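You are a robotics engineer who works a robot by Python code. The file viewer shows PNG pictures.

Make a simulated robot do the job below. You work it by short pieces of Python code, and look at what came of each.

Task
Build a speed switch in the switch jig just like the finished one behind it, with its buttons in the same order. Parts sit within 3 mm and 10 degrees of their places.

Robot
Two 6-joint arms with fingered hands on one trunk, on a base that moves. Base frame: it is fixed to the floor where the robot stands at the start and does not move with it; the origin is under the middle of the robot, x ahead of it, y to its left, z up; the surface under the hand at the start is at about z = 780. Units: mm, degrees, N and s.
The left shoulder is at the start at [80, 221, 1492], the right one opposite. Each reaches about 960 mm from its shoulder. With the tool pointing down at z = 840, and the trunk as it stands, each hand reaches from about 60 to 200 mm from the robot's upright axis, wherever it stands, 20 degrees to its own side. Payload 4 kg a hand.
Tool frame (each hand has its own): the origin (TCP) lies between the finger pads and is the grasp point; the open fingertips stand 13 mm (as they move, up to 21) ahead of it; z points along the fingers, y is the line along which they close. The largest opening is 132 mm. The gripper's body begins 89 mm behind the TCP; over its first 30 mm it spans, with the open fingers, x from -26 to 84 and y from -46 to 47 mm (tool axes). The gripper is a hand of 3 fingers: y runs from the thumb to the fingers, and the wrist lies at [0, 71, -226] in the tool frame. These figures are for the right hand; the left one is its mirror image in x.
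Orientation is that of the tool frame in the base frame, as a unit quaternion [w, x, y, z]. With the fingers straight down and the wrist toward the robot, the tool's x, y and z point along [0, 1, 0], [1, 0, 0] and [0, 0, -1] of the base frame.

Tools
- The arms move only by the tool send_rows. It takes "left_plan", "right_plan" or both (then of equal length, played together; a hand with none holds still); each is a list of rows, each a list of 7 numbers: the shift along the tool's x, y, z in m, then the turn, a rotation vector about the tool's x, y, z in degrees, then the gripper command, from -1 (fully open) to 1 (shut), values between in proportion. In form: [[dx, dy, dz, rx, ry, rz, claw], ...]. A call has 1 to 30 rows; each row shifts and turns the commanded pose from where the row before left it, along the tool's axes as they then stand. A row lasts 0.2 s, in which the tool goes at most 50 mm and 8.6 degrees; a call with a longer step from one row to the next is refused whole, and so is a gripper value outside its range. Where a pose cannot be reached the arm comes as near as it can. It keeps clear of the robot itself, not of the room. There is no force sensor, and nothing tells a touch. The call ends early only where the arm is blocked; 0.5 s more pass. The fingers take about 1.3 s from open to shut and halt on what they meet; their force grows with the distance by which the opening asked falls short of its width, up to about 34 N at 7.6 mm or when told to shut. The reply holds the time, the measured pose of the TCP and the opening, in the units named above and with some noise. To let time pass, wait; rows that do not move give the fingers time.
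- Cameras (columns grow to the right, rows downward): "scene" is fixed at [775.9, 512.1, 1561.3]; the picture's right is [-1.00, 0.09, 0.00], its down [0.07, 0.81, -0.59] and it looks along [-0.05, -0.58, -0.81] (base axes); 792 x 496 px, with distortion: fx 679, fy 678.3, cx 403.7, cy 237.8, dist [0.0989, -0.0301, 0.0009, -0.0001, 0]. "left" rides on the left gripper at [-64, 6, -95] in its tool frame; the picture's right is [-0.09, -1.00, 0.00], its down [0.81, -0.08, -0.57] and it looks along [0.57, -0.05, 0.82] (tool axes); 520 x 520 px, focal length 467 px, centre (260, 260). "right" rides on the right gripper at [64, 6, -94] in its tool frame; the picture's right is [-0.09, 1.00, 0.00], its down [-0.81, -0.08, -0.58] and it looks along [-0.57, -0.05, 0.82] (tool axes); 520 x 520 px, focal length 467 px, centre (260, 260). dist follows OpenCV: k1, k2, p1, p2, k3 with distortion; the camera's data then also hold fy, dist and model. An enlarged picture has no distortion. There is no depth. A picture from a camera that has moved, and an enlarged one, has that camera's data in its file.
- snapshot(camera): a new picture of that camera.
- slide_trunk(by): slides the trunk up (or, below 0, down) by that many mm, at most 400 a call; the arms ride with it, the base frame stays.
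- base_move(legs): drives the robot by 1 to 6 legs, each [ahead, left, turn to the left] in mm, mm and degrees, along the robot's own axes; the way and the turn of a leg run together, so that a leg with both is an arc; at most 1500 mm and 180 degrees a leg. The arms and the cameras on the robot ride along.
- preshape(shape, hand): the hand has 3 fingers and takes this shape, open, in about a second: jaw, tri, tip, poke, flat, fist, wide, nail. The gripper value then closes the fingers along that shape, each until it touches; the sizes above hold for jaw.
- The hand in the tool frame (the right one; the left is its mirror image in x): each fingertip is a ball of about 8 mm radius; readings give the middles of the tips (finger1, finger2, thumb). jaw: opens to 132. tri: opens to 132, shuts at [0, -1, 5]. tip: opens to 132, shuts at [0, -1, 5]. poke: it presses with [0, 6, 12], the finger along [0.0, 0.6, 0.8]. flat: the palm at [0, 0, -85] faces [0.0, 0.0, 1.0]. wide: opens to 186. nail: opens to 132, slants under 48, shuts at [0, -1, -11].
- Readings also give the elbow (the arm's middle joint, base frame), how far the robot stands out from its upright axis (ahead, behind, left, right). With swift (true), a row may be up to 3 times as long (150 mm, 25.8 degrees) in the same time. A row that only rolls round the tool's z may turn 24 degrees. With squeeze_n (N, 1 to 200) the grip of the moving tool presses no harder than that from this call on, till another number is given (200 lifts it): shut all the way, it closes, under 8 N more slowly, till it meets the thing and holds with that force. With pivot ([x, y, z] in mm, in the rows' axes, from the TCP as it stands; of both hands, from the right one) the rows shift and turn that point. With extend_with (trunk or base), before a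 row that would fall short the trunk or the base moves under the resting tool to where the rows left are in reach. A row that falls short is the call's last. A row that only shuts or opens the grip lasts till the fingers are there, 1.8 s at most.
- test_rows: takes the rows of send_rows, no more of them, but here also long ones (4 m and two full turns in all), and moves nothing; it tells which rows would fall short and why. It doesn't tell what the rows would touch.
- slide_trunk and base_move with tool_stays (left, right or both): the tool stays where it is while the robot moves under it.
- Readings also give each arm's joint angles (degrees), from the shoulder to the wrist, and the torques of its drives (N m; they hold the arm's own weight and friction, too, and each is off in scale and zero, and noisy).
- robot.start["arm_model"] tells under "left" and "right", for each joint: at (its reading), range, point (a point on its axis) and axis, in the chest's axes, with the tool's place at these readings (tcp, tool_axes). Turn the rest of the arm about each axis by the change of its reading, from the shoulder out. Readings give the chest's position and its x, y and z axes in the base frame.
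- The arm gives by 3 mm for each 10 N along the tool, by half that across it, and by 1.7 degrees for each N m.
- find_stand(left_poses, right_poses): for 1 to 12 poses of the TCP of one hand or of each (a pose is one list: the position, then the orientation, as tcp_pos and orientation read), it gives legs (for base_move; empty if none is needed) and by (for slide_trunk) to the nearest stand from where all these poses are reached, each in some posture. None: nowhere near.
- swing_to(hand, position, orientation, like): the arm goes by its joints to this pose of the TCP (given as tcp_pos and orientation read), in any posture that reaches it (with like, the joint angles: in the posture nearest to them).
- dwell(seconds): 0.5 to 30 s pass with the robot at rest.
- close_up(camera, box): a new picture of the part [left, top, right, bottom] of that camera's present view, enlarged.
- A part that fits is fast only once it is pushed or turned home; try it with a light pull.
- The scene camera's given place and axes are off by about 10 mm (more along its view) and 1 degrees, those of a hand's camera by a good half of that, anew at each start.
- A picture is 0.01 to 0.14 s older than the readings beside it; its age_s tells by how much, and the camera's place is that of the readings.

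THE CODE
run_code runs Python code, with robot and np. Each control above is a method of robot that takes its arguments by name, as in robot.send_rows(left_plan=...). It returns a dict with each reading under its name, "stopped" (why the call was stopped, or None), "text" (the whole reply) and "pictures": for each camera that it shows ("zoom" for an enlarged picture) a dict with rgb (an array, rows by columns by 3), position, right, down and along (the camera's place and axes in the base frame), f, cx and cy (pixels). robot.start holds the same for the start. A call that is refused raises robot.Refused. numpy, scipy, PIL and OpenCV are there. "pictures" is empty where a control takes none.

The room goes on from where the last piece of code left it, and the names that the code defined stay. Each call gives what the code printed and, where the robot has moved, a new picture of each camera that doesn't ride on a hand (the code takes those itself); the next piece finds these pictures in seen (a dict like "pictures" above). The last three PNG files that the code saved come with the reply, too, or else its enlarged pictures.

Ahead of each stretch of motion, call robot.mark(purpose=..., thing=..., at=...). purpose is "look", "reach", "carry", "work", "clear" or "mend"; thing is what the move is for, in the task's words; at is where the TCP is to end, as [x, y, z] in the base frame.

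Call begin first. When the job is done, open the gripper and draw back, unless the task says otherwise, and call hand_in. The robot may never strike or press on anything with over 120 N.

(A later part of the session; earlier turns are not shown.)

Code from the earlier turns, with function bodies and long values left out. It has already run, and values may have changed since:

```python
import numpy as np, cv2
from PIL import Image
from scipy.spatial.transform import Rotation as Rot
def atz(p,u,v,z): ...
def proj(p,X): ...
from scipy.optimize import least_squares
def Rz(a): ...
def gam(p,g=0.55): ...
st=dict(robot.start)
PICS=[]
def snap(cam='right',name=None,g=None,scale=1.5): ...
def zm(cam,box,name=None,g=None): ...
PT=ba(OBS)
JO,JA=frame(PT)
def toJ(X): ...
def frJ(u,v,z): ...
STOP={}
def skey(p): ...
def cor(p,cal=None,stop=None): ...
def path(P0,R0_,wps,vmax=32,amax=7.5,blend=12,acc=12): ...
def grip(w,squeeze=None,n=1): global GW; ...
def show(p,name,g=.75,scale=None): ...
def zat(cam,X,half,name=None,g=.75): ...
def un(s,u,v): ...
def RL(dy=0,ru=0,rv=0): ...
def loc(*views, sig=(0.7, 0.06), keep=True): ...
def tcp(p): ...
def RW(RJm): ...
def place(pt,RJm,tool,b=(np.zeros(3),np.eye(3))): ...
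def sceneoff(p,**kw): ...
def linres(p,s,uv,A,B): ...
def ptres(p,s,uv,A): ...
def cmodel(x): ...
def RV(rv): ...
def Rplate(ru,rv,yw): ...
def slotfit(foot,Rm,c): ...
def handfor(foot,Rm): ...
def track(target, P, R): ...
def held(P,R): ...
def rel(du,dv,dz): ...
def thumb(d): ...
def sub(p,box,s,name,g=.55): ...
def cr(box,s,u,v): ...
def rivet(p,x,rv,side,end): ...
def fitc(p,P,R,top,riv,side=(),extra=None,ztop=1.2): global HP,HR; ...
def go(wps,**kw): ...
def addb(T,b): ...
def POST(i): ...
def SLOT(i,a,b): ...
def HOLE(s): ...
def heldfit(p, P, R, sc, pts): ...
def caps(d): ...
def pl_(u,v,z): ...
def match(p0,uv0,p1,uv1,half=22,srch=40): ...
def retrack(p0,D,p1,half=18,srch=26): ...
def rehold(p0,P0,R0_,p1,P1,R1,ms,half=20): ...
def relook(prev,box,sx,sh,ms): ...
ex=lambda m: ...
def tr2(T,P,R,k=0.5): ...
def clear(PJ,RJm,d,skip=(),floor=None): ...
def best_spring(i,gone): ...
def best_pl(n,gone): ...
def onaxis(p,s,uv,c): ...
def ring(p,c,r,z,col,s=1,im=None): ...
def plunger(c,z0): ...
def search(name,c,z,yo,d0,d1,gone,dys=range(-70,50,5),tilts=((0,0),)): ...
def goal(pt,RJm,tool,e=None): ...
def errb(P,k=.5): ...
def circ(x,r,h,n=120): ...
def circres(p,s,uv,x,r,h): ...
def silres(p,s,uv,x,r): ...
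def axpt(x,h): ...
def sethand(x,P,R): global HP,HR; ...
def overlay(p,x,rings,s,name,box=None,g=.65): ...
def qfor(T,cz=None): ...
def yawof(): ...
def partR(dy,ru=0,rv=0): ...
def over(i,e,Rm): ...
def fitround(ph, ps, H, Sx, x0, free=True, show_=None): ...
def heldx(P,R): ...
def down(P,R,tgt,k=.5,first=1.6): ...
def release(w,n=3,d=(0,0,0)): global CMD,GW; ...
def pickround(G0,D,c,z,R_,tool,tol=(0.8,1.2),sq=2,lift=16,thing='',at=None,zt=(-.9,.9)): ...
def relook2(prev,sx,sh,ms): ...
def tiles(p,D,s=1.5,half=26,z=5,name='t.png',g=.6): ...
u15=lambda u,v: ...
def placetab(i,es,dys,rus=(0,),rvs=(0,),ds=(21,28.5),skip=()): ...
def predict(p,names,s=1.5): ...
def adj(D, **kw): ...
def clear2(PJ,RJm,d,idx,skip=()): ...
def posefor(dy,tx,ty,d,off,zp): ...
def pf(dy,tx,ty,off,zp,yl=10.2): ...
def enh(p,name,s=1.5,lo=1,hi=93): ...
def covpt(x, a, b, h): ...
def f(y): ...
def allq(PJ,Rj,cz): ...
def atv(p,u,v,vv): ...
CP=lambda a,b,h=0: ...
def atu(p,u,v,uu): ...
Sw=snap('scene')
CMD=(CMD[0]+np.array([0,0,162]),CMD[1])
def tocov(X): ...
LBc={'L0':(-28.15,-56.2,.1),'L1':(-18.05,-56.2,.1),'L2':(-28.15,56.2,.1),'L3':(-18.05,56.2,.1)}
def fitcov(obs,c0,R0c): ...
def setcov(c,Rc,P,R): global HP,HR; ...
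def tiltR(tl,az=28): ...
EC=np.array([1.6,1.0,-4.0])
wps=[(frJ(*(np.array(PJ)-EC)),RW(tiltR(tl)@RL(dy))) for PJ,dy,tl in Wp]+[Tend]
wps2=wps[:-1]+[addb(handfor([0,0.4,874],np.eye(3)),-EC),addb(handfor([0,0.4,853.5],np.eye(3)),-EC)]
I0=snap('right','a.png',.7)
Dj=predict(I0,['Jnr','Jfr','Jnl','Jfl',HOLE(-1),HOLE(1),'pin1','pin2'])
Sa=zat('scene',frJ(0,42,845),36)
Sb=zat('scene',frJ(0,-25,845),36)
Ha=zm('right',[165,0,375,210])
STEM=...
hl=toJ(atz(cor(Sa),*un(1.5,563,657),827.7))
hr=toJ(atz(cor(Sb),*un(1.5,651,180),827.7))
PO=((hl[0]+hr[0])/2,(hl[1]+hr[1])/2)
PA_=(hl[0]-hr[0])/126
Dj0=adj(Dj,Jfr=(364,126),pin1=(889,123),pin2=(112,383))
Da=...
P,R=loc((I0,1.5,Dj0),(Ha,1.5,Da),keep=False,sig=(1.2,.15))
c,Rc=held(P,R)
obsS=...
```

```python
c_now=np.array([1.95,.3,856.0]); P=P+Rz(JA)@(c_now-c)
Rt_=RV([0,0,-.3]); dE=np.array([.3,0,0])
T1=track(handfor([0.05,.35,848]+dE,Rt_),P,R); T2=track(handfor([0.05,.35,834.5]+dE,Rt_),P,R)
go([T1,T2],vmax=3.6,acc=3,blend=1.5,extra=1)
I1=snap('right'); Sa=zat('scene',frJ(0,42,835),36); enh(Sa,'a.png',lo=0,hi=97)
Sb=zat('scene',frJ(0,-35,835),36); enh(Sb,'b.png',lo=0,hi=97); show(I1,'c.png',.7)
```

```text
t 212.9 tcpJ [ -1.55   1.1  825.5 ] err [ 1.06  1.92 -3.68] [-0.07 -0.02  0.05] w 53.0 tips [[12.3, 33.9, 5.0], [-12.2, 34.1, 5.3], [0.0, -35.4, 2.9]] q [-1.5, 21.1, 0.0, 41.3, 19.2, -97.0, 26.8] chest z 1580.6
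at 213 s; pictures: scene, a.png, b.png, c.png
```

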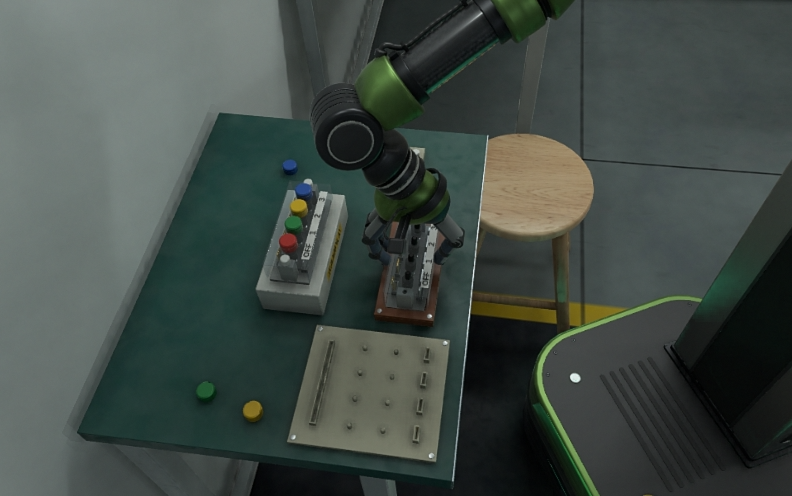

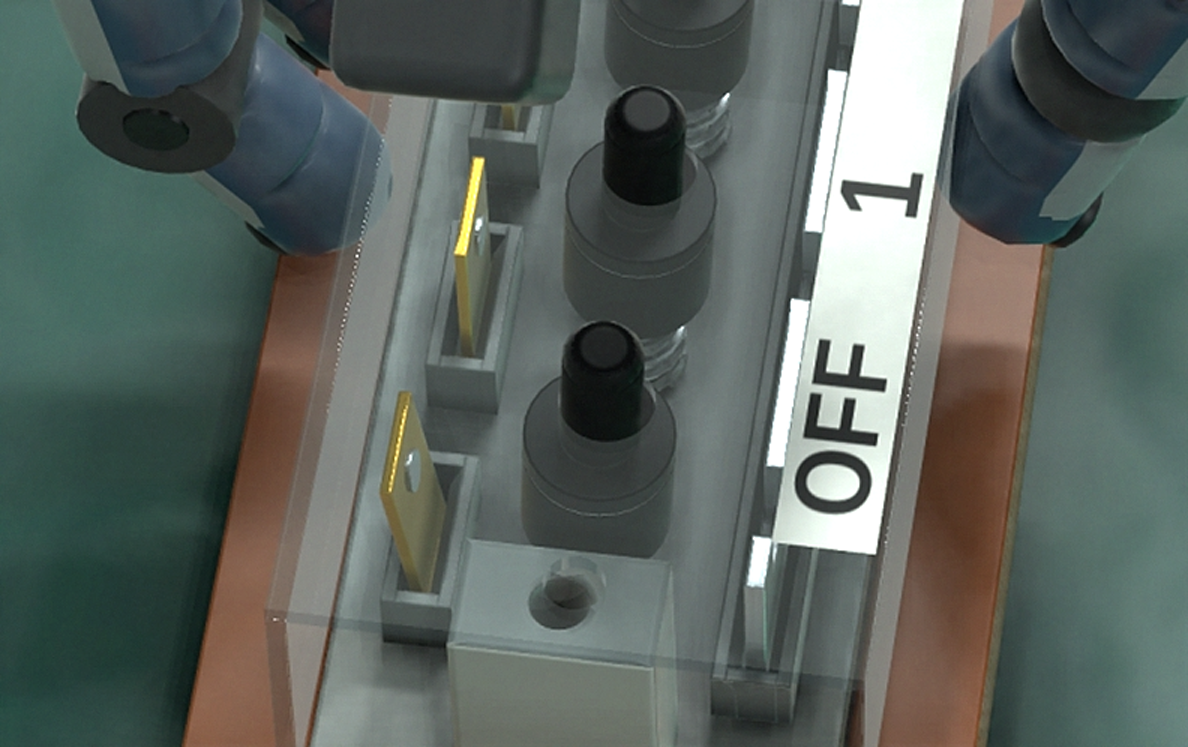

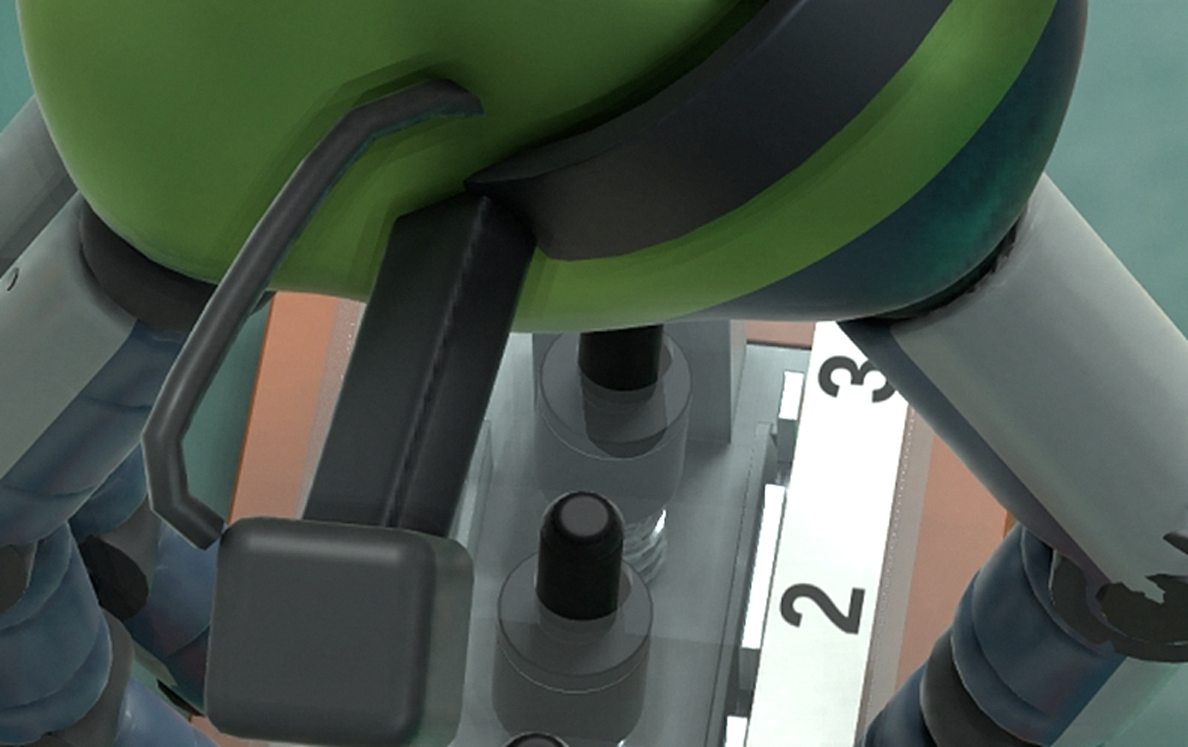

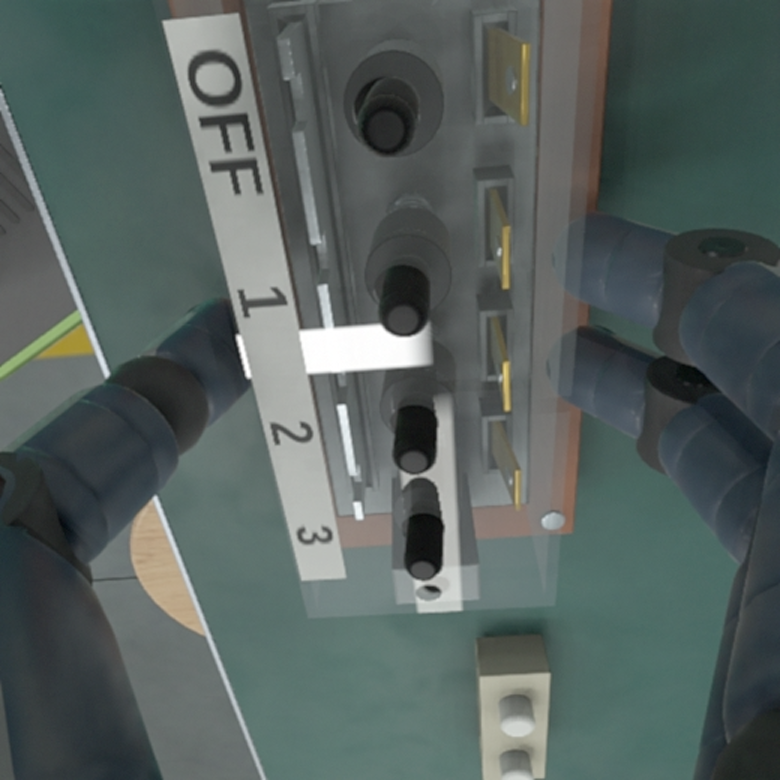

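```python
Dj1=predict(I1,['Jfr','pin1',SLOT(2,-1,1),SLOT(2,1,1),SLOT(2,-1,-1),SLOT(3,-1,-1),SLOT(3,-1,1),SLOT(3,1,1)]); tiles(I1,Dj1)
print(toJ(atz(cor(Sa),*un(1.5,560,601),827.7)))
Hh=zm('right',[245,350,335,440]); enh(Hh,'a.png',lo=0,hi=100)
```

```text
[  0.46  63.33 827.7 ]
at 213 s; pictures: t.png, a.png
```

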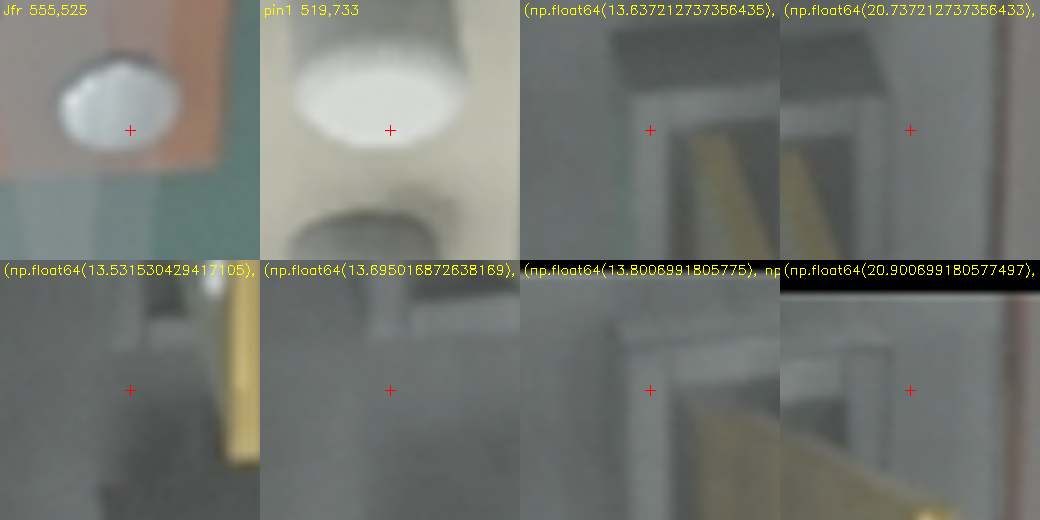

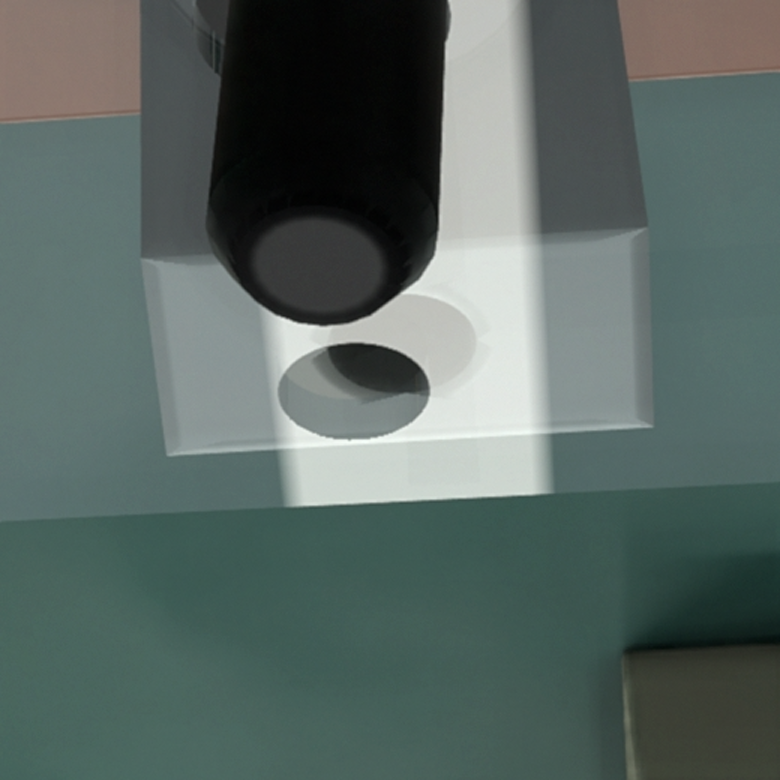

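```python
Dj1=adj(Dj1,Jfr=(119,107),pin1=(380,103),k2=(632,96),k3=(888,98),k4=(112,349),k5=(369,342),k6=(628,347),k7=(891,347))
P,R=loc((I1,1.5,Dj1),(Hh,1.5,{HOLE(-1):(403,342)}),keep=False,sig=(1.2,.15)); c,Rc=held(P,R); print(c,Rot.from_matrix(Rc).as_rotvec(degrees=True))
print('cover hole -63 px',(proj(cor(Hh),frJ(*(c+Rc@[0,-63,0])))+.5)*1.5,'seen 354,391')
obsS=[(Sa,(775,542),LBc['L3']),(Sa,(876,554),LBc['L2']),(Sa,(574,584),(0,63,0)),(Sa,(266,610),(28.8,70.1,0))]
for p,uv,m in obsS: print(np.round(ptres(p,1.5,uv,frJ(*(c+Rc@np.array(m)))),2),end=' ')
print('e',Rz(-JA)@(P-CMD[0]))
```

```text
loc [ 0.23 -1.12  0.22 -0.14 -0.04 -0.05] res [0.2 1.1 0.2 0.8 1.2 1.3 0.1 0.2 0.8] tcpJ [ -1.15   1.86 825.24]
[ -1.75   2.14 832.06] [ 0.16 -0.02 -0.36]
cover hole -63 px [[357.88 400.95]] seen 354,391
[-0.27  1.22] [0.11 1.21] [0.06 0.97] [-0.15  1.24] e [ 1.45  2.67 -3.94]
at 213 s; pictures: none, as the robot has not moved
```

```python
def jointcov(ph,land,obsS,obsH=()):
    k=skey(ph); s0=STOP.get(k,np.zeros(6)).copy()
    def f(y):
        STOP[k]=s0+y; P,R=tcp(ph); c,Rc=held(P,R); out=[]
        for p,s,D in land:
            for n,uv in D.items(): out+=list(ptres(p,s,uv,PT[n] if isinstance(n,str) else frJ(*n))/.3)
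        for p,uv,m in obsS: out+=list(ptres(p,1.5,uv,frJ(*(c+Rc@np.array(m))))/.2)
        return np.r_[out,(s0+y)[:3]/1.5,(s0+y)[3:]/.2]
    s=least_squares(f,np.zeros(6),loss='soft_l1'); f(s.x); print(np.round(s.fun,1)); return tcp(ph)
P,R=jointcov(I1,[(I1,1.5,Dj1),(Hh,1.5,{HOLE(-1):(403,342)})],obsS); c,Rc=held(P,R); print(c,Rot.from_matrix(Rc).as_rotvec(degrees=True),'e',Rz(-JA)@(P-CMD[0]))
for s_,p,uv in((-1,Hh,(354,391)),(1,Sa,(574,584))):
    for z in (831.5,832.5,833.5): print(s_,z,toJ(atz(cor(p),*un(1.5,*uv),z))[:2]-np.array(HOLE(s_))[:2])
```

```text
[-0.3 -1.5  0.2  1.4 -0.  -1.2  0.3 -1.4  0.2 -0.1  0.3  0.6  0.1  0.  -0.5  0.1 -0.6 -2.8 -1.   0.7  1.   0.6  0.6 -0.4 -0.7  1.2  0.1 -1.2  1.4  1.3 -0.1  0.1]
[ -1.77   2.05 833.48] [ 0.54  0.11 -0.3 ] e [ 1.42  2.63 -2.52]
-1 831.5 [-1.96  0.59]
-1 832.5 [-1.93  1.81]
-1 833.5 [-1.89  3.03]
1 831.5 [-1.46  0.1 ]
1 832.5 [-1.58  0.71]
1 833.5 [-1.7   1.32]
at 213 s; pictures: none, as the robot has not moved
```

```python
print(toJ(atz(cor(Sa),*un(1.5,604,347),843.2)),toJ(atz(cor(Sa),*un(1.5,647,110),843.2)))
go([rel(1.7,-1.2,-1.2),rel(1.7,-1.2,-3.4)],vmax=1.3,acc=1.3,blend=0,extra=1)
I1=snap('right'); Sa=zat('scene',frJ(0,55,830),22); enh(Sa,'a.png',lo=0,hi=97)
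Hh=zm('right',[245,350,335,440]); enh(Hh,'b.png',lo=0,hi=100); show(I1,'c.png',.7)
```

```text
[ -1.46  44.04 843.2 ] [ -1.73  16.22 843.2 ]
t 214.2 tcpJ [ -0.32  -0.14 822.2 ] err [ 0.59  1.87 -3.58] [-0.07 -0.02  0.05] w 53.0 tips [[12.3, 33.9, 5.0], [-12.2, 34.1, 5.3], [0.0, -35.4, 2.9]] q [-1.3, 21.9, 0.0, 39.4, 19.0, -96.0, 26.3] chest z 1580.7
at 214 s; pictures: scene, a.png, b.png, c.png
```

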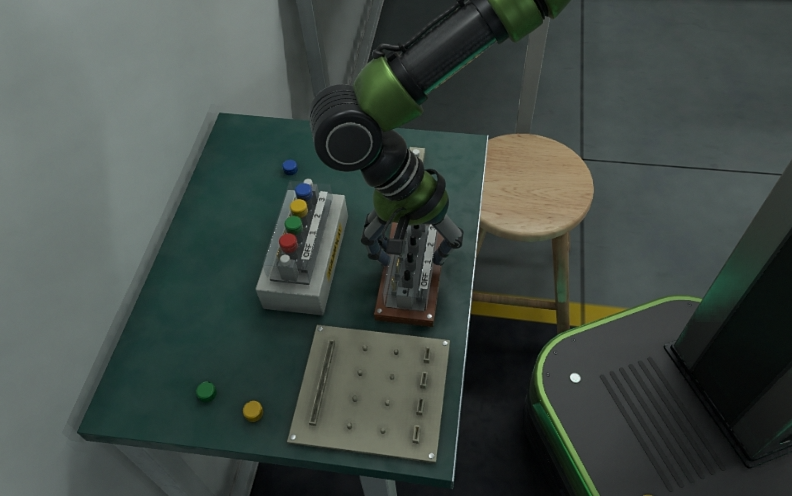

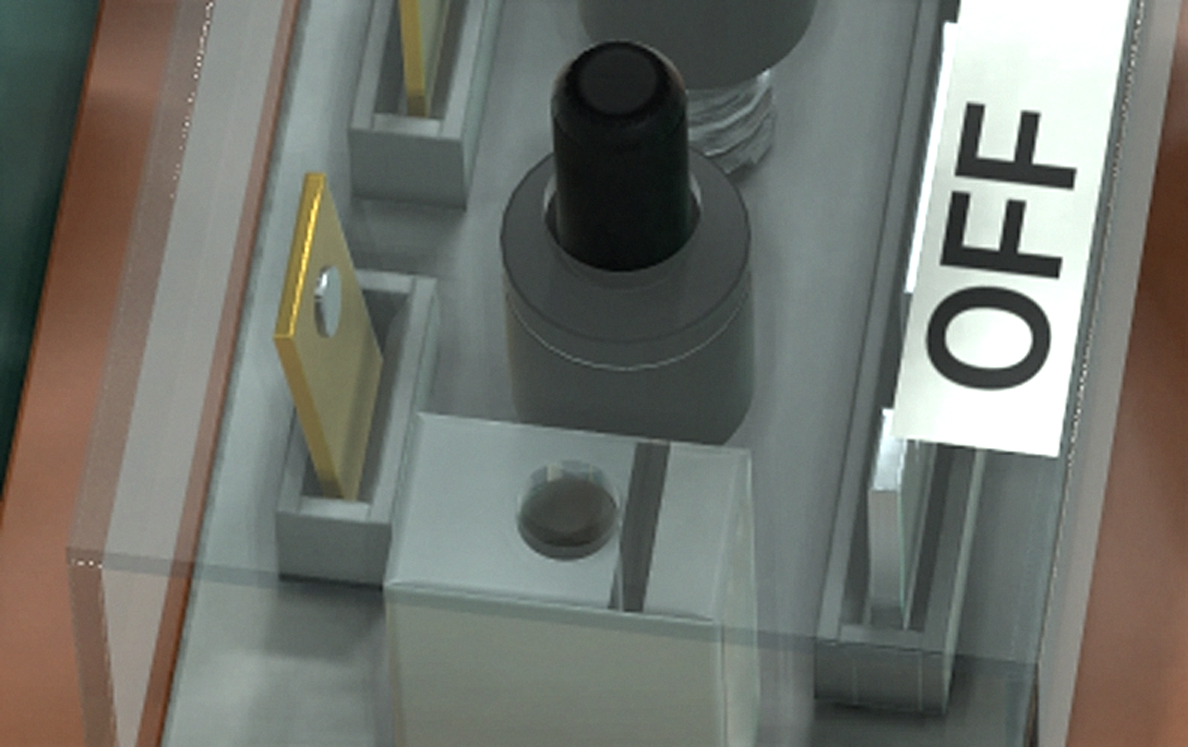

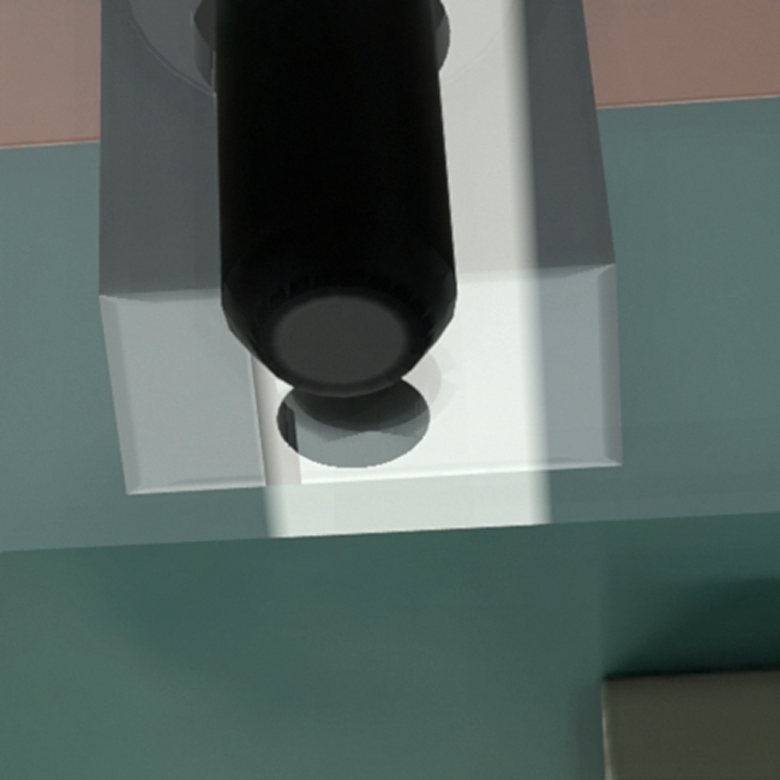

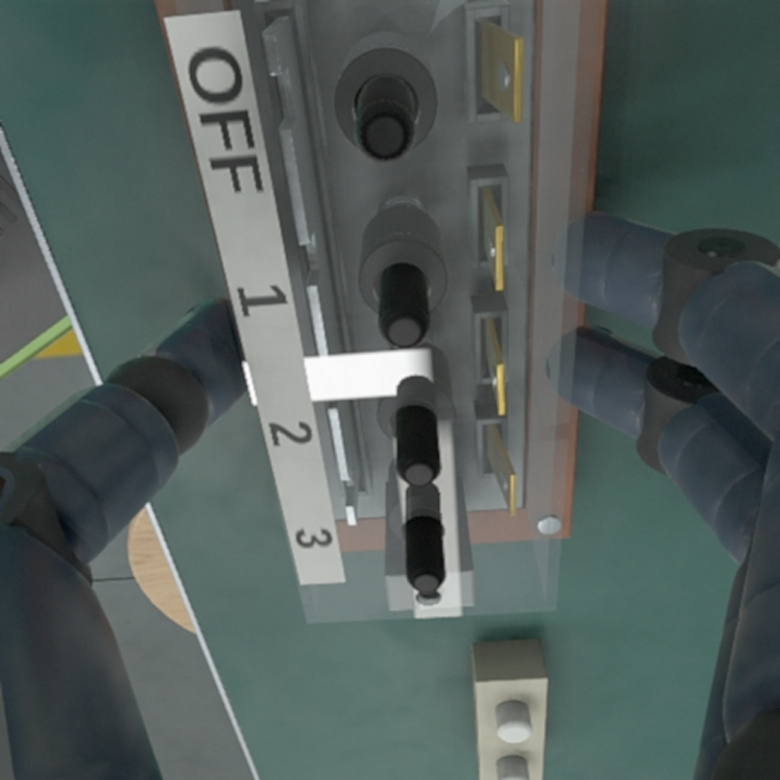

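```python
robot.mark(purpose='clear',thing='cover',at=[float(x) for x in rel(0,0,40)[0]])
release(66,n=4,d=(0,0,0))
I2=snap('right','c.png',.7); Sa=zat('scene',frJ(0,55,830),22); enh(Sa,'a.png',lo=0,hi=97)
Hp=zm('right',[285,410,395,520]); enh(Hp,'b.png',lo=0,hi=100)
Hh=zm('right',[245,350,335,440])
```

```text
t 215.9 tcpJ [ -0.27   0.07 821.7 ] err [ 0.64  2.09 -4.08] [-0.07 -0.02  0.05] w 65.0 tips [[12.1, 41.7, 4.5], [-12.0, 41.5, 4.6], [0.3, -41.4, 3.9]] q [-1.3, 22.0, 0.0, 39.3, 19.0, -95.9, 26.3] chest z 1580.7
at 216 s; pictures: scene, c.png, a.png, b.png
```

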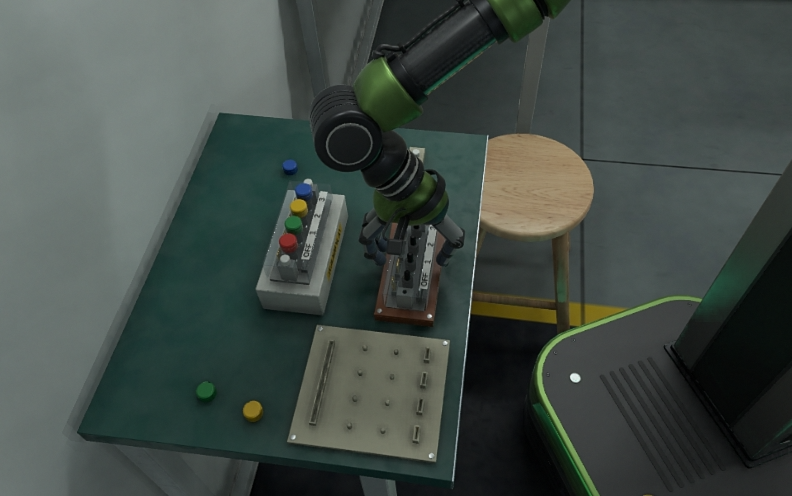

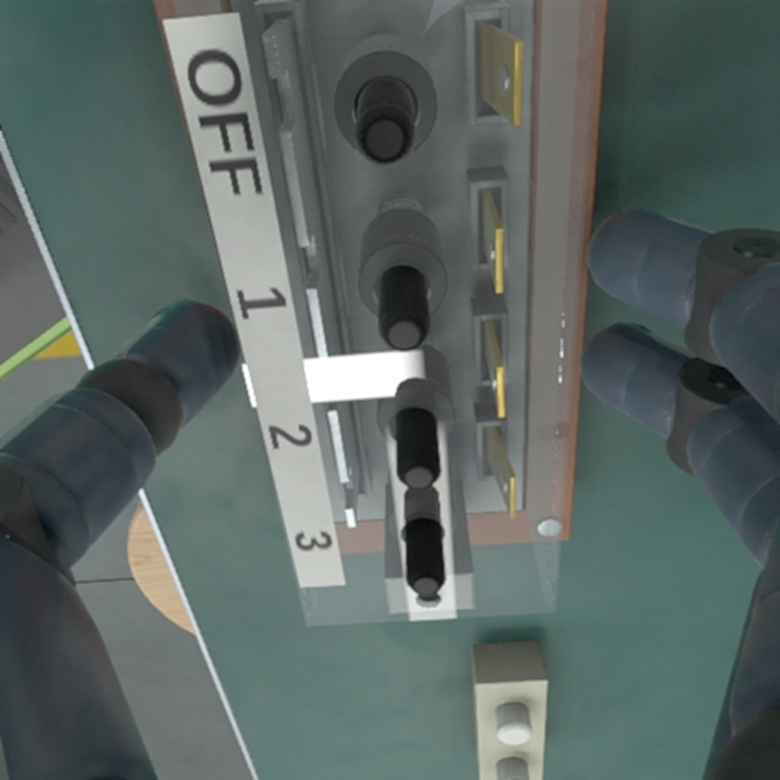

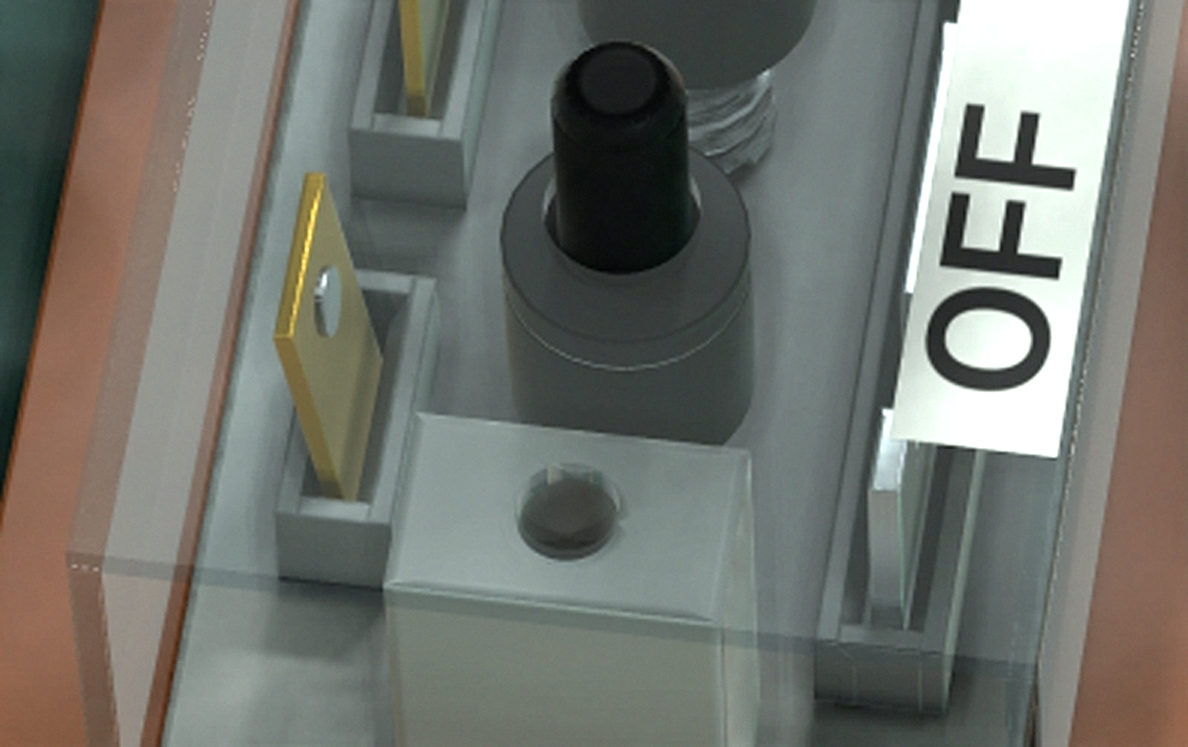

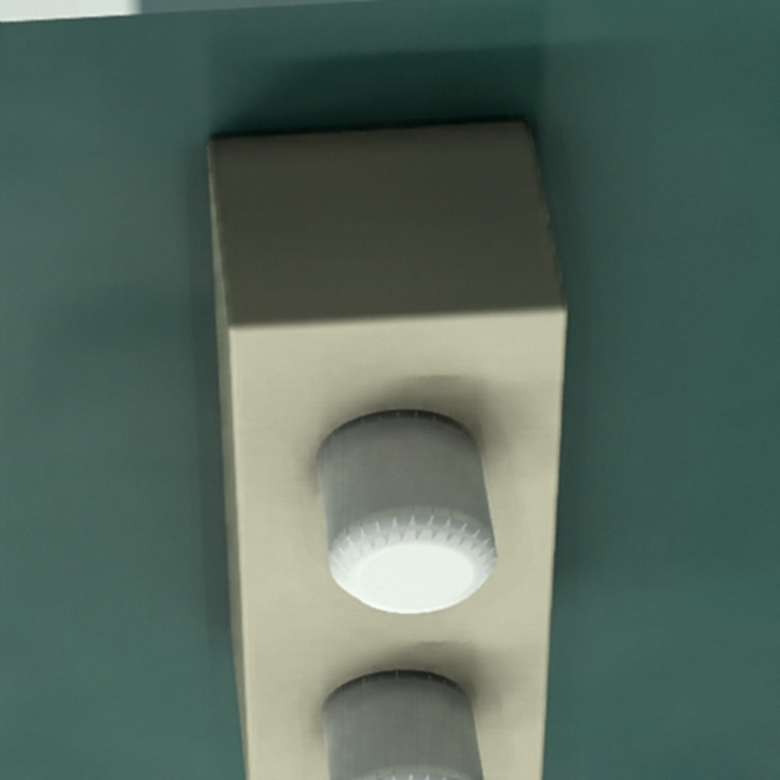

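```python
Dj2=retrack(I1,[],I2) if 0 else None
Dq=predict(I2,['Jfr',SLOT(2,-1,1),SLOT(2,1,1),SLOT(3,-1,-1)])
P,R=loc((I2,1.5,{'Jfr':(549,526.5),SLOT(2,-1,1):(469,183),SLOT(2,1,1):(505,181),SLOT(3,-1,-1):(467,125)}),keep=False,sig=(1,.1))
b0=toJ(atz(cor(Hp),*un(1.5,211,139),779.7)); b1=toJ(atz(cor(Hp),*un(1.5,527,121),779.7)); print(b0,b1)
print(atv(Hp,*un(1.5,230,327),b0[1]),atv(Hp,*un(1.5,568,308),b1[1]))
for z in (806,807,808,809): print(z,toJ(atz(cor(Hp),*un(1.5,416,577),z)))
sc=[p for p in PICS if p['cam']=='scene' and p['f']<700]; print(len(sc))
Sw_=Sw; show(sub if 0 else Sw_,'x.png'); im=cv2.resize(gam(Sw_,.7)[135:200,385:445],None,fx=12,fy=12,interpolation=cv2.INTER_CUBIC); Image.fromarray(im).save('a.png')
for n in('pin1','pin2'): print((proj(cor(Sw_),PT[n])[0]-[385,135]+.5)*12)
```

```text
loc [ 1.66 -2.04 -0.   -0.01 -0.02 -0.01] res [0.4 0.3 1.6 2.1] tcpJ [  0.67   1.26 822.69]
[  11.32 -151.7   779.7 ] [  35.03 -151.85  779.7 ]
[  11.17 -151.7   795.2 ] [  35.24 -151.85  795.15]
806 [  22.91 -166.62  806.  ]
807 [  22.76 -164.78  807.  ]
808 [  22.6  -162.94  808.  ]
809 [  22.45 -161.1   809.  ]
4
[335.79 410.72]
[374.81 204.01]
at 216 s; pictures: x.png, a.png
```

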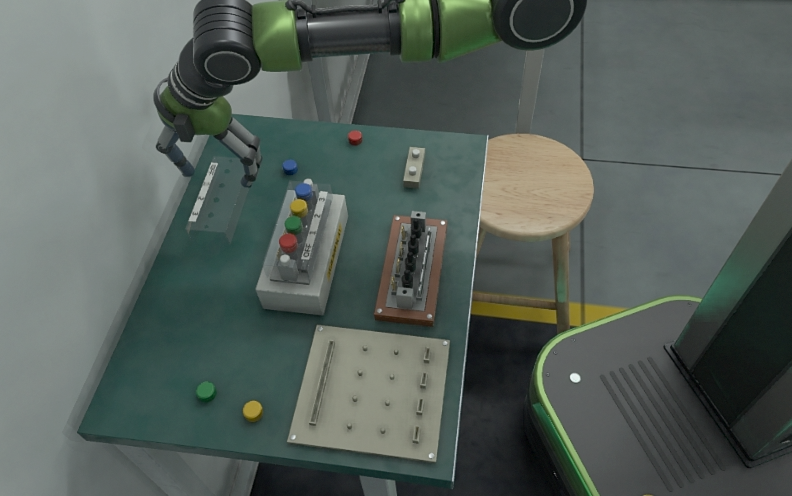

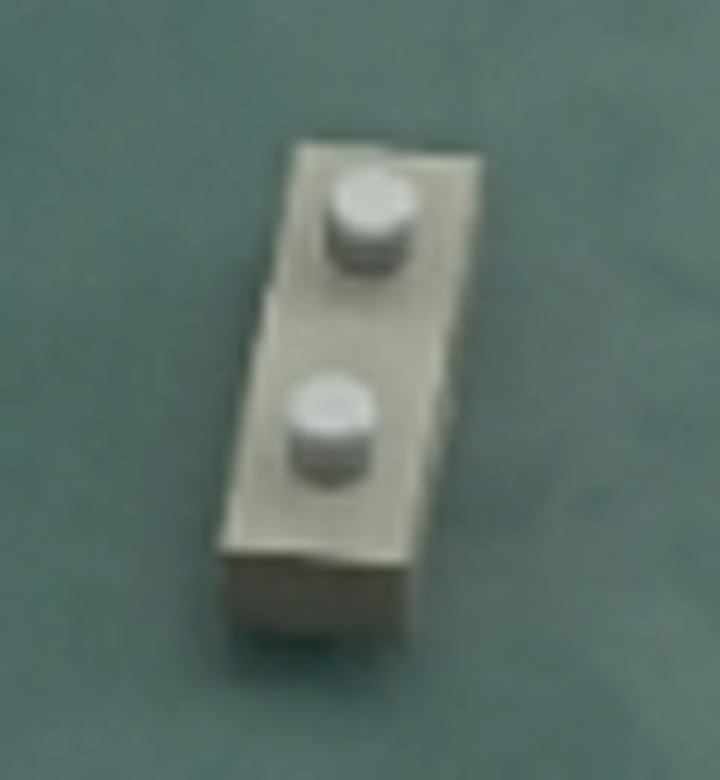

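```python
cz=st['chest position'][2]
EC=np.array([1.3,1.3,-2.8])
PIN={1:np.array([22.8,-166.3]),2:np.array([22.7,-200.9])}; PNT=(0,2.9,4.8)
Rp_=RL(-20)@RV([-4,0,0])
Wp=[((0,0,866),-180,0),((8,-14,878),-160,6),((22,-45,882),-122,9),((26,-95,876),-76,4),((25,-145,862),-36,0)]
wps=[(frJ(*(np.array(PJ)-EC)),RW(tiltR(tl,22)@RL(dy))) for PJ,dy,tl in Wp]+[goal([*PIN[1],838],Rp_,PNT,EC),goal([*PIN[1],820],Rp_,PNT,EC)]
poses,t=path(CMD[0],CMD[1],wps,vmax=30,amax=8.0,acc=14); print(len(poses))
for (P_,R_),tt in zip(poses,t):
    q=[q for q in allq(toJ(P_)+EC,Rz(-JA)@R_,cz) if q[5]<0]; print(round(tt,2),np.round(toJ(P_)+EC),np.round(q[0]) if q else None)
go(wps,test=True,vmax=30,amax=8.0,acc=14)
```

```text
24
0.02 [  0.  -0. 837.] [ -1.  21.   0.  43.  19. -99.  27.]
0.06 [  0.  -0. 863.] [  -1.   18.    0.   53.   20. -106.   29.]
0.11 [  3.  -5. 870.] [  -2.   16.    0.   57.   15. -108.   24.]
0.15 [  6. -10. 875.] [  -2.   15.    0.   61.   10. -109.   17.]
0.2 [  9. -16. 878.] [  -3.   13.    0.   63.    5. -110.   10.]
0.24 [ 12. -22. 879.] [  -3.   13.    0.   64.    0. -111.    2.]
0.28 [ 15. -29. 880.] [  -4.   12.    0.   65.   -5. -110.   -5.]
0.33 [ 18. -35. 881.] [  -4.   11.    0.   67.  -10. -109.  -13.]
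0.37 [ 21. -42. 882.] [  -4.   10.    0.   69.  -15. -108.  -20.]
0.42 [ 22. -49. 881.] [  -4.    9.    0.   70.  -20. -106.  -28.]
0.46 [ 23. -58. 880.] [  -4.    8.    0.   71.  -24. -104.  -35.]
0.51 [ 24. -66. 879.] [  -4.    7.    0.   72.  -28. -101.  -43.]
0.55 [ 24. -75. 878.] [ -4.   6.   0.  73. -32. -98. -50.]
0.6 [ 25. -83. 877.] [ -4.   4.   0.  74. -35. -95. -57.]
0.64 [ 26. -92. 876.] [ -3.   3.   0.  75. -38. -90. -64.]
0.68 [  26. -101.  874.] [ -2.   1.   0.  77. -40. -86. -71.]
0.73 [  26. -111.  871.] [ -1.  -1.   0.  78. -41. -80. -78.]
0.77 [  25. -121.  869.] [  1.  -2.   0.  79. -42. -75. -85.]
0.82 [  25. -131.  866.] [  2.  -4.   0.  81. -42. -69. -93.]
0.86 [  25. -141.  863.] [   4.   -5.    0.   82.  -41.  -63. -101.]
0.91 [  25. -151.  857.] [   7.   -6.    0.   82.  -38.  -56. -111.]
0.95 [  26. -162.  847.] [  11.   -6.    0.   81.  -32.  -49. -123.]
0.98 [  26. -167.  835.] [  13.   -6.    0.   78.  -29.  -45. -129.]
1.0 [  26. -167.  825.] [  13.   -5.    0.   75.  -30.  -44. -128.]
24 every row is in reach
right fingertips at the last pose, as now bent (base frame): [[694.0, -161.0, 822.0], [708.0, -141.0, 822.0], [770.0, -197.0, 818.0]]
at 216 s; pictures: scene
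```

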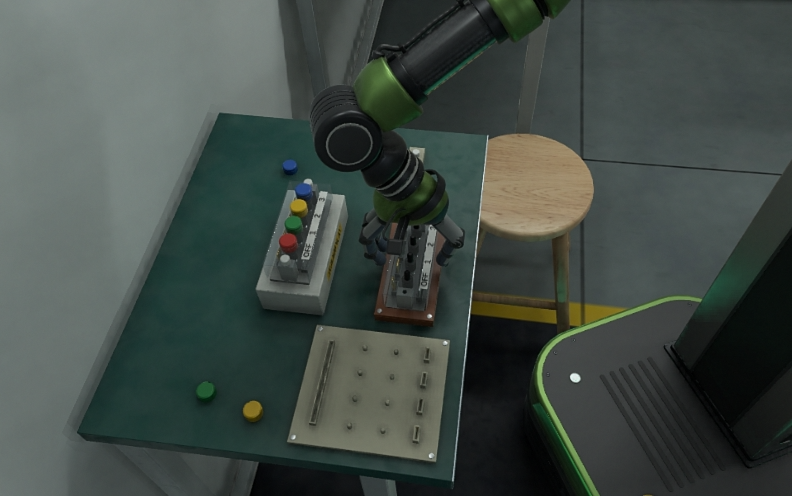

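```python
robot.mark(purpose='reach',thing='pin',at=[float(x) for x in goal([*PIN[1],805],Rp_,PNT,np.zeros(3))[0]])
go(wps,w=10,wspan=(.1,.55),vmax=30,amax=8.0,acc=14,extra=1)
G0=snap('right','a.png',.7); Sx=zat('scene',frJ(23,-180,802),40,'b.png',.7)
Hq=zm('right',[200,0,440,240]); show(Hq,'c.png',.7)
print(predict(G0,['Jnr','Jfr','Jnl','Jfl','pin1','pin2',HOLE(-1),HOLE(1)]))
```

```text
t 221.5 tcpJ [  26.54 -167.84  825.5 ] err [ 2.01  0.87 -1.89] [ 0.06  0.14 -0.27] w 9.9 tips [[12.0, 13.3, 4.7], [-11.9, 13.6, 5.1], [0.0, -15.3, 4.8]] q [13.8, -5.1, 0.0, 75.7, -29.0, -43.8, -128.4] chest z 1581.6
{'Jnr': (np.float64(743.5), np.float64(455.9)), 'Jfr': (np.float64(513.9), np.float64(539.9)), 'pin1': (np.float64(427.0), np.float64(291.9)), 'pin2': (np.float64(350.7), np.float64(136.9)), (np.float64(-0.31521613547115723), np.float64(-62.51537290737739), 827.7): (np.float64(682.7), np.float64(623.8))}
at 221 s; pictures: scene, a.png, b.png, c.png
```

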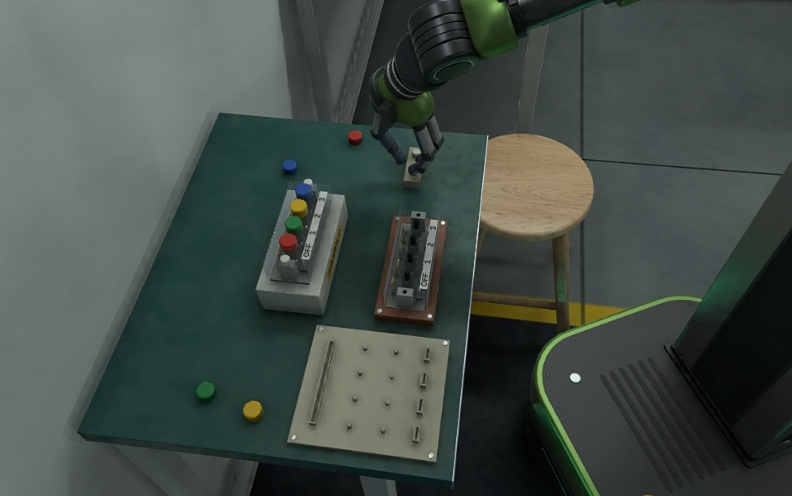

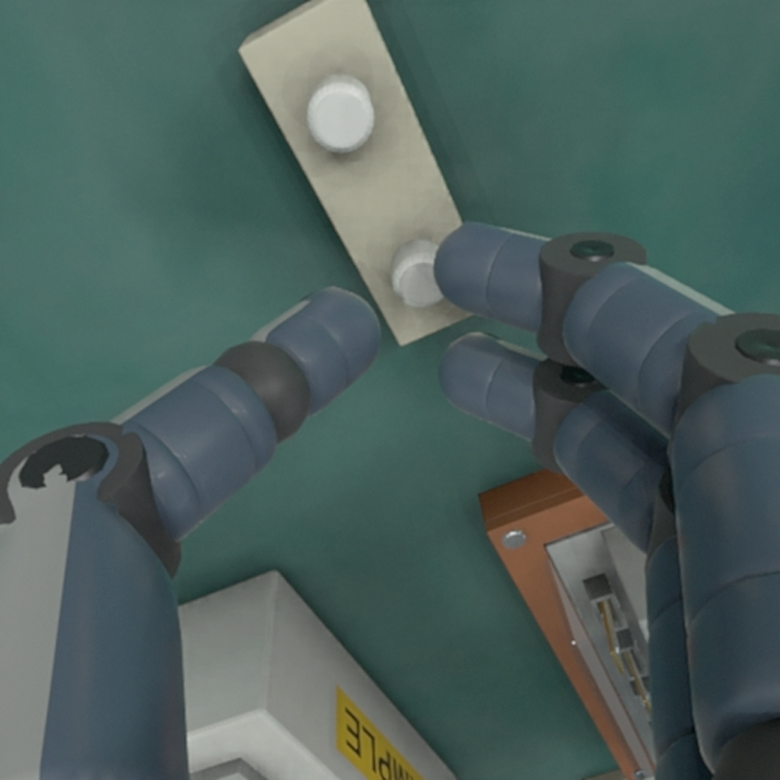

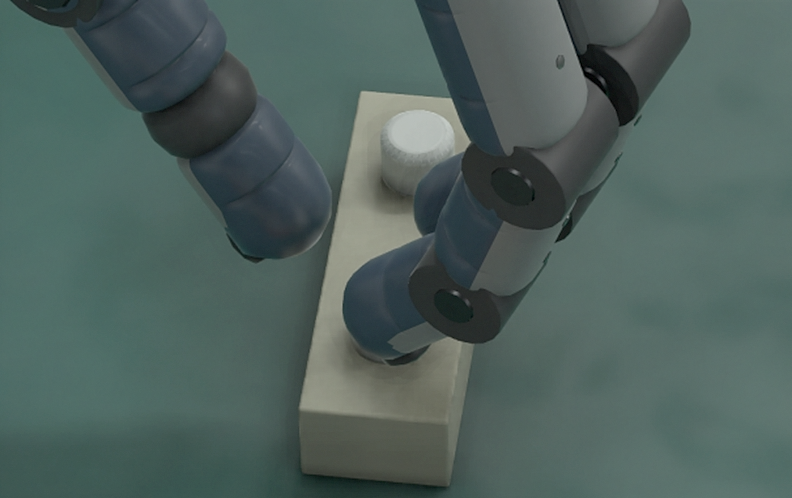

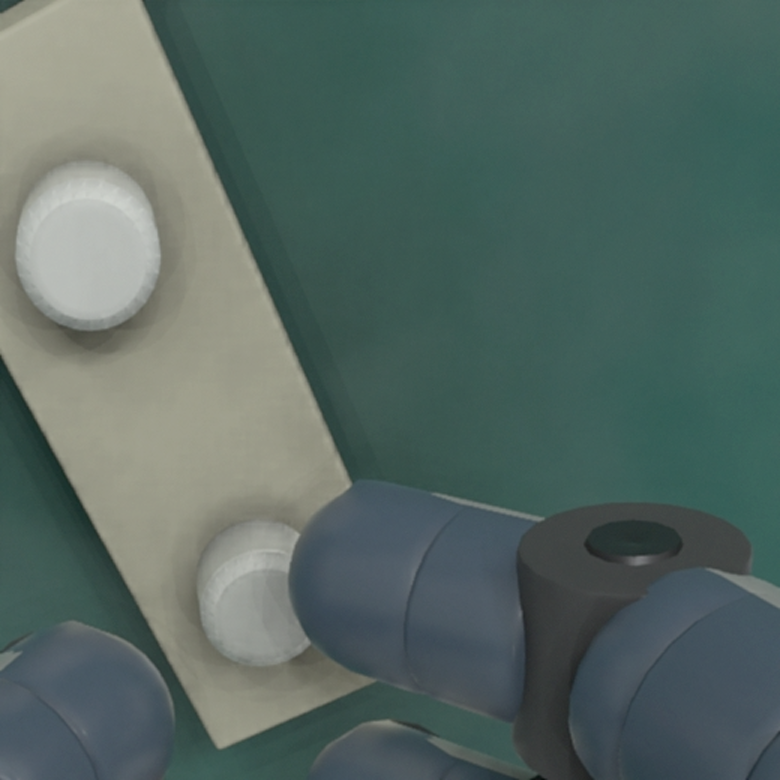

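```python
k0=skey(G0); k2=skey(I2); s2=STOP[k2].copy()
def f(y):
    u0,v0,v1,zb,yw,hw,zt,a1,b1,a2,b2=y[:11]; STOP[k0]=y[11:17]; STOP[k2]=s2+y[17:23]
    B=lambda a,v,z:frJ(u0+a*hw-np.radians(yw)*(v-v1),v+np.radians(yw)*a*hw,z)
    O=[(Sx,1,(300,409),B(1,v1,zb)),(Sx,1,(447,418),B(-1,v1,zb)),(Sx,1,(361,91),B(1,v0,zb)),(Sx,1,(302,473),B(1,v1,779.7)),(Sx,1,(449,487),B(-1,v1,779.7)),(Sx,1,(417,131),frJ(a2,b2,zt)),
       (G0,1.5,(401,346),B(1,v1,zb)),(G0,1.5,(238,50),B(1,v0,zb)),(G0,1.5,(514,539.5),PT['Jfr']),(Hq,1.5,(221,748),B(1,v1,zb)),(Hq,1.5,(89,259),frJ(a2,b2,zt)),(Hq,1.5,(263,611),frJ(a1,b1,zt)),
       (Hp,1.5,(230,327),B(-1,v1,zb)),(Hp,1.5,(568,308),B(1,v1,zb)),(Hp,1.5,(211,139),B(-1,v1,779.7)),(Hp,1.5,(527,121),B(1,v1,779.7)),(Hp,1.5,(416,577),frJ(a1,b1,zt))]
    return np.r_[np.concatenate([ptres(p,s,uv,X) for p,s,uv,X in O])/.2,y[11:14]/1.,y[14:17]/.1,y[17:20]/.7,y[20:23]/.15]
s=least_squares(f,np.r_[23,-216,-152,795.3,0,12,806,23,-167,23,-201,np.zeros(12)],loss='soft_l1'); f(s.x); print(np.round(s.x,2),np.round(s.fun,1))
y=s.x; PIN={1:y[7:9].copy(),2:y[9:11].copy()}; PZT=y[6]; PZB=y[3]
PT['pin1']=frJ(*PIN[1],PZT); PT['pin2']=frJ(*PIN[2],PZT)
BB=lambda a,v,z:frJ(y[0]+a*y[5]-np.radians(y[4])*(v-y[2]),v+np.radians(y[4])*a*y[5],z)
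PT['bk1']=BB(1,y[2],PZB); PT['bk0']=BB(1,y[1],PZB); PT['bk2']=BB(-1,y[2],PZB); PT['bk3']=BB(-1,y[1],PZB)
print('head dia',np.linalg.norm(atz(cor(Hq),*un(1.5,16,250),PZT-1.5)-atz(cor(Hq),*un(1.5,161,250),PZT-1.5)), 'flat',np.linalg.norm(atz(cor(Hq),*un(1.5,32,259),PZT)-atz(cor(Hq),*un(1.5,146,259),PZT)))
P,R=tcp(G0); print(toJ(P),Rz(-JA)@(P-CMD[0]))
overlay(Sx,np.r_[PIN[2],PZB,0,0],[(6,0),(6,PZT-PZB-1.3),(4.7,PZT-PZB)],2,'a.png',box=[330,70,500,240])
```

```text
[  22.74 -220.22 -150.55  795.23    0.01   11.85  804.62   22.73 -167.84   22.71 -203.46    0.12    0.33   -0.19    0.01   -0.     -0.02   -0.14    0.19   -0.24    0.08
    0.03   -0.02] [-0.6 -0.2  0.4  3.3 -0.4 -0.3  0.2 -0.4 -0.2 -0.9  0.3  0.2  0.6 -0.3  0.4 -0.1 -0.2 -0.  -0.8  0.4 -0.3  0.   0.2 -0.   0.5  0.2 -0.9  0.2 -0.3 -0.1  0.2 -0.6  0.2
  0.1  0.1  0.3 -0.2  0.1 -0.  -0.2 -0.2  0.3 -0.3  0.6  0.2 -0.1]
head dia 11.978463782638393 flat 9.340471809164207
[  27.18 -167.34  824.54] [ 2.65  1.36 -2.84]
at 221 s; pictures: a.png
```

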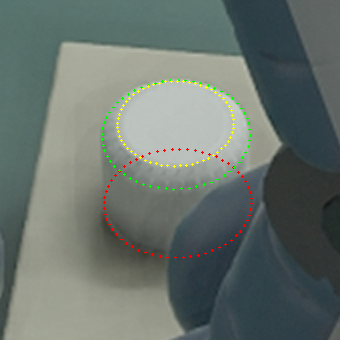

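```python
Rp_=RL(-20)@RV([-8,0,0]); PNT=(0,3.4,5.1); EB=np.array([2.0,1.0,-2.6])
D={'pin2':tuple((proj(cor(G0),PT['pin2'])[0]+.5)*1.5-.5),'bk0':(238,50),'bk1':(401,346),'Jfr':(514,539.5)}
def pick2(G0,D,c,z,R_,tool,tol=(0.8,1.2),sq=2,lift=16,thing='',at=None,zt=(-.9,.9),above=7,dogrip=True):
    P,R=loc((G0,1.5,D),keep=False); e=errb(P,.4)
    go([goal([*c,z+above],R_,tool,e),goal([*c,z],R_,tool,e)],vmax=4,acc=3,blend=2,extra=1)
    for it in range(3):
        H1=snap('right'); D1=retrack(G0,list(D),H1,10,16); P,R=loc((H1,1,D1),keep=False); t=R.T@(frJ(*c,z)-P)-np.array(tool); print(list(D1),'off in tool',t)
        if abs(t[0])<tol[0] and abs(t[1])<tol[1] and zt[0]<t[2]<zt[1]: break
        if it==2: print('not centred'); return False
        go([rel(*(Rz(-JA)@R@t*.75))],vmax=1,acc=1,extra=1,quiet=True)
    if not dogrip: return True
    grip(0,squeeze=sq)
    robot.mark(purpose='carry',thing=thing,at=[float(x) for x in at])
    go([rel(0,0,lift)],vmax=6,acc=3); return True
ok=pick2(G0,D,PIN[1],804.1,Rp_,PNT,sq=3,zt=(-.6,.6),dogrip=False); print(ok)
H3=zm('right',[205,110,365,270]); show(H3,'a.png',.7); Sx=zat('scene',frJ(*PIN[1],800),26,'b.png',.6)
```

```text
loc [ 0.08  0.32 -0.13  0.   -0.   -0.  ] res [0.1 0.2 0.2 0.3] tcpJ [  27.13 -167.37  824.6 ]
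err [ 2.59  1.34 -2.78]
t 222.8 tcpJ [  24.64 -168.91  810.3 ] err [ 0.44  1.53 -1.09] [-0.07 -0.35 -0.16] w 10.0 tips [[12.0, 13.3, 4.7], [-11.9, 13.6, 5.1], [0.0, -13.3, 4.4]] q [15.3, -2.6, 0.0, 70.7, -25.6, -43.2, -131.3] chest z 1581.6
loc [-0.27  0.1  -1.81 -0.01  0.01  0.  ] res [0.3 0.5 0.7] tcpJ [  25.36 -168.15  808.62]
['bk0', 'bk1', 'Jfr'] off in tool [ 0.63 -1.45 -0.29]
loc [ 0.5   0.01 -0.34 -0.01 -0.    0.01] res [0.7 0.2 0.6] tcpJ [  26.73 -168.14  808.17]
['bk0', 'bk1', 'Jfr'] off in tool [ 1.11 -0.11 -0.57]
loc [ 0.06 -0.42 -0.47 -0.02  0.    0.01] res [0.5 0.4 0.5] tcpJ [  26.83 -169.45  808.54]
['bk0', 'bk1', 'Jfr'] off in tool [-0.09  0.38 -0.12]
True
at 224 s; pictures: scene, a.png, b.png
```

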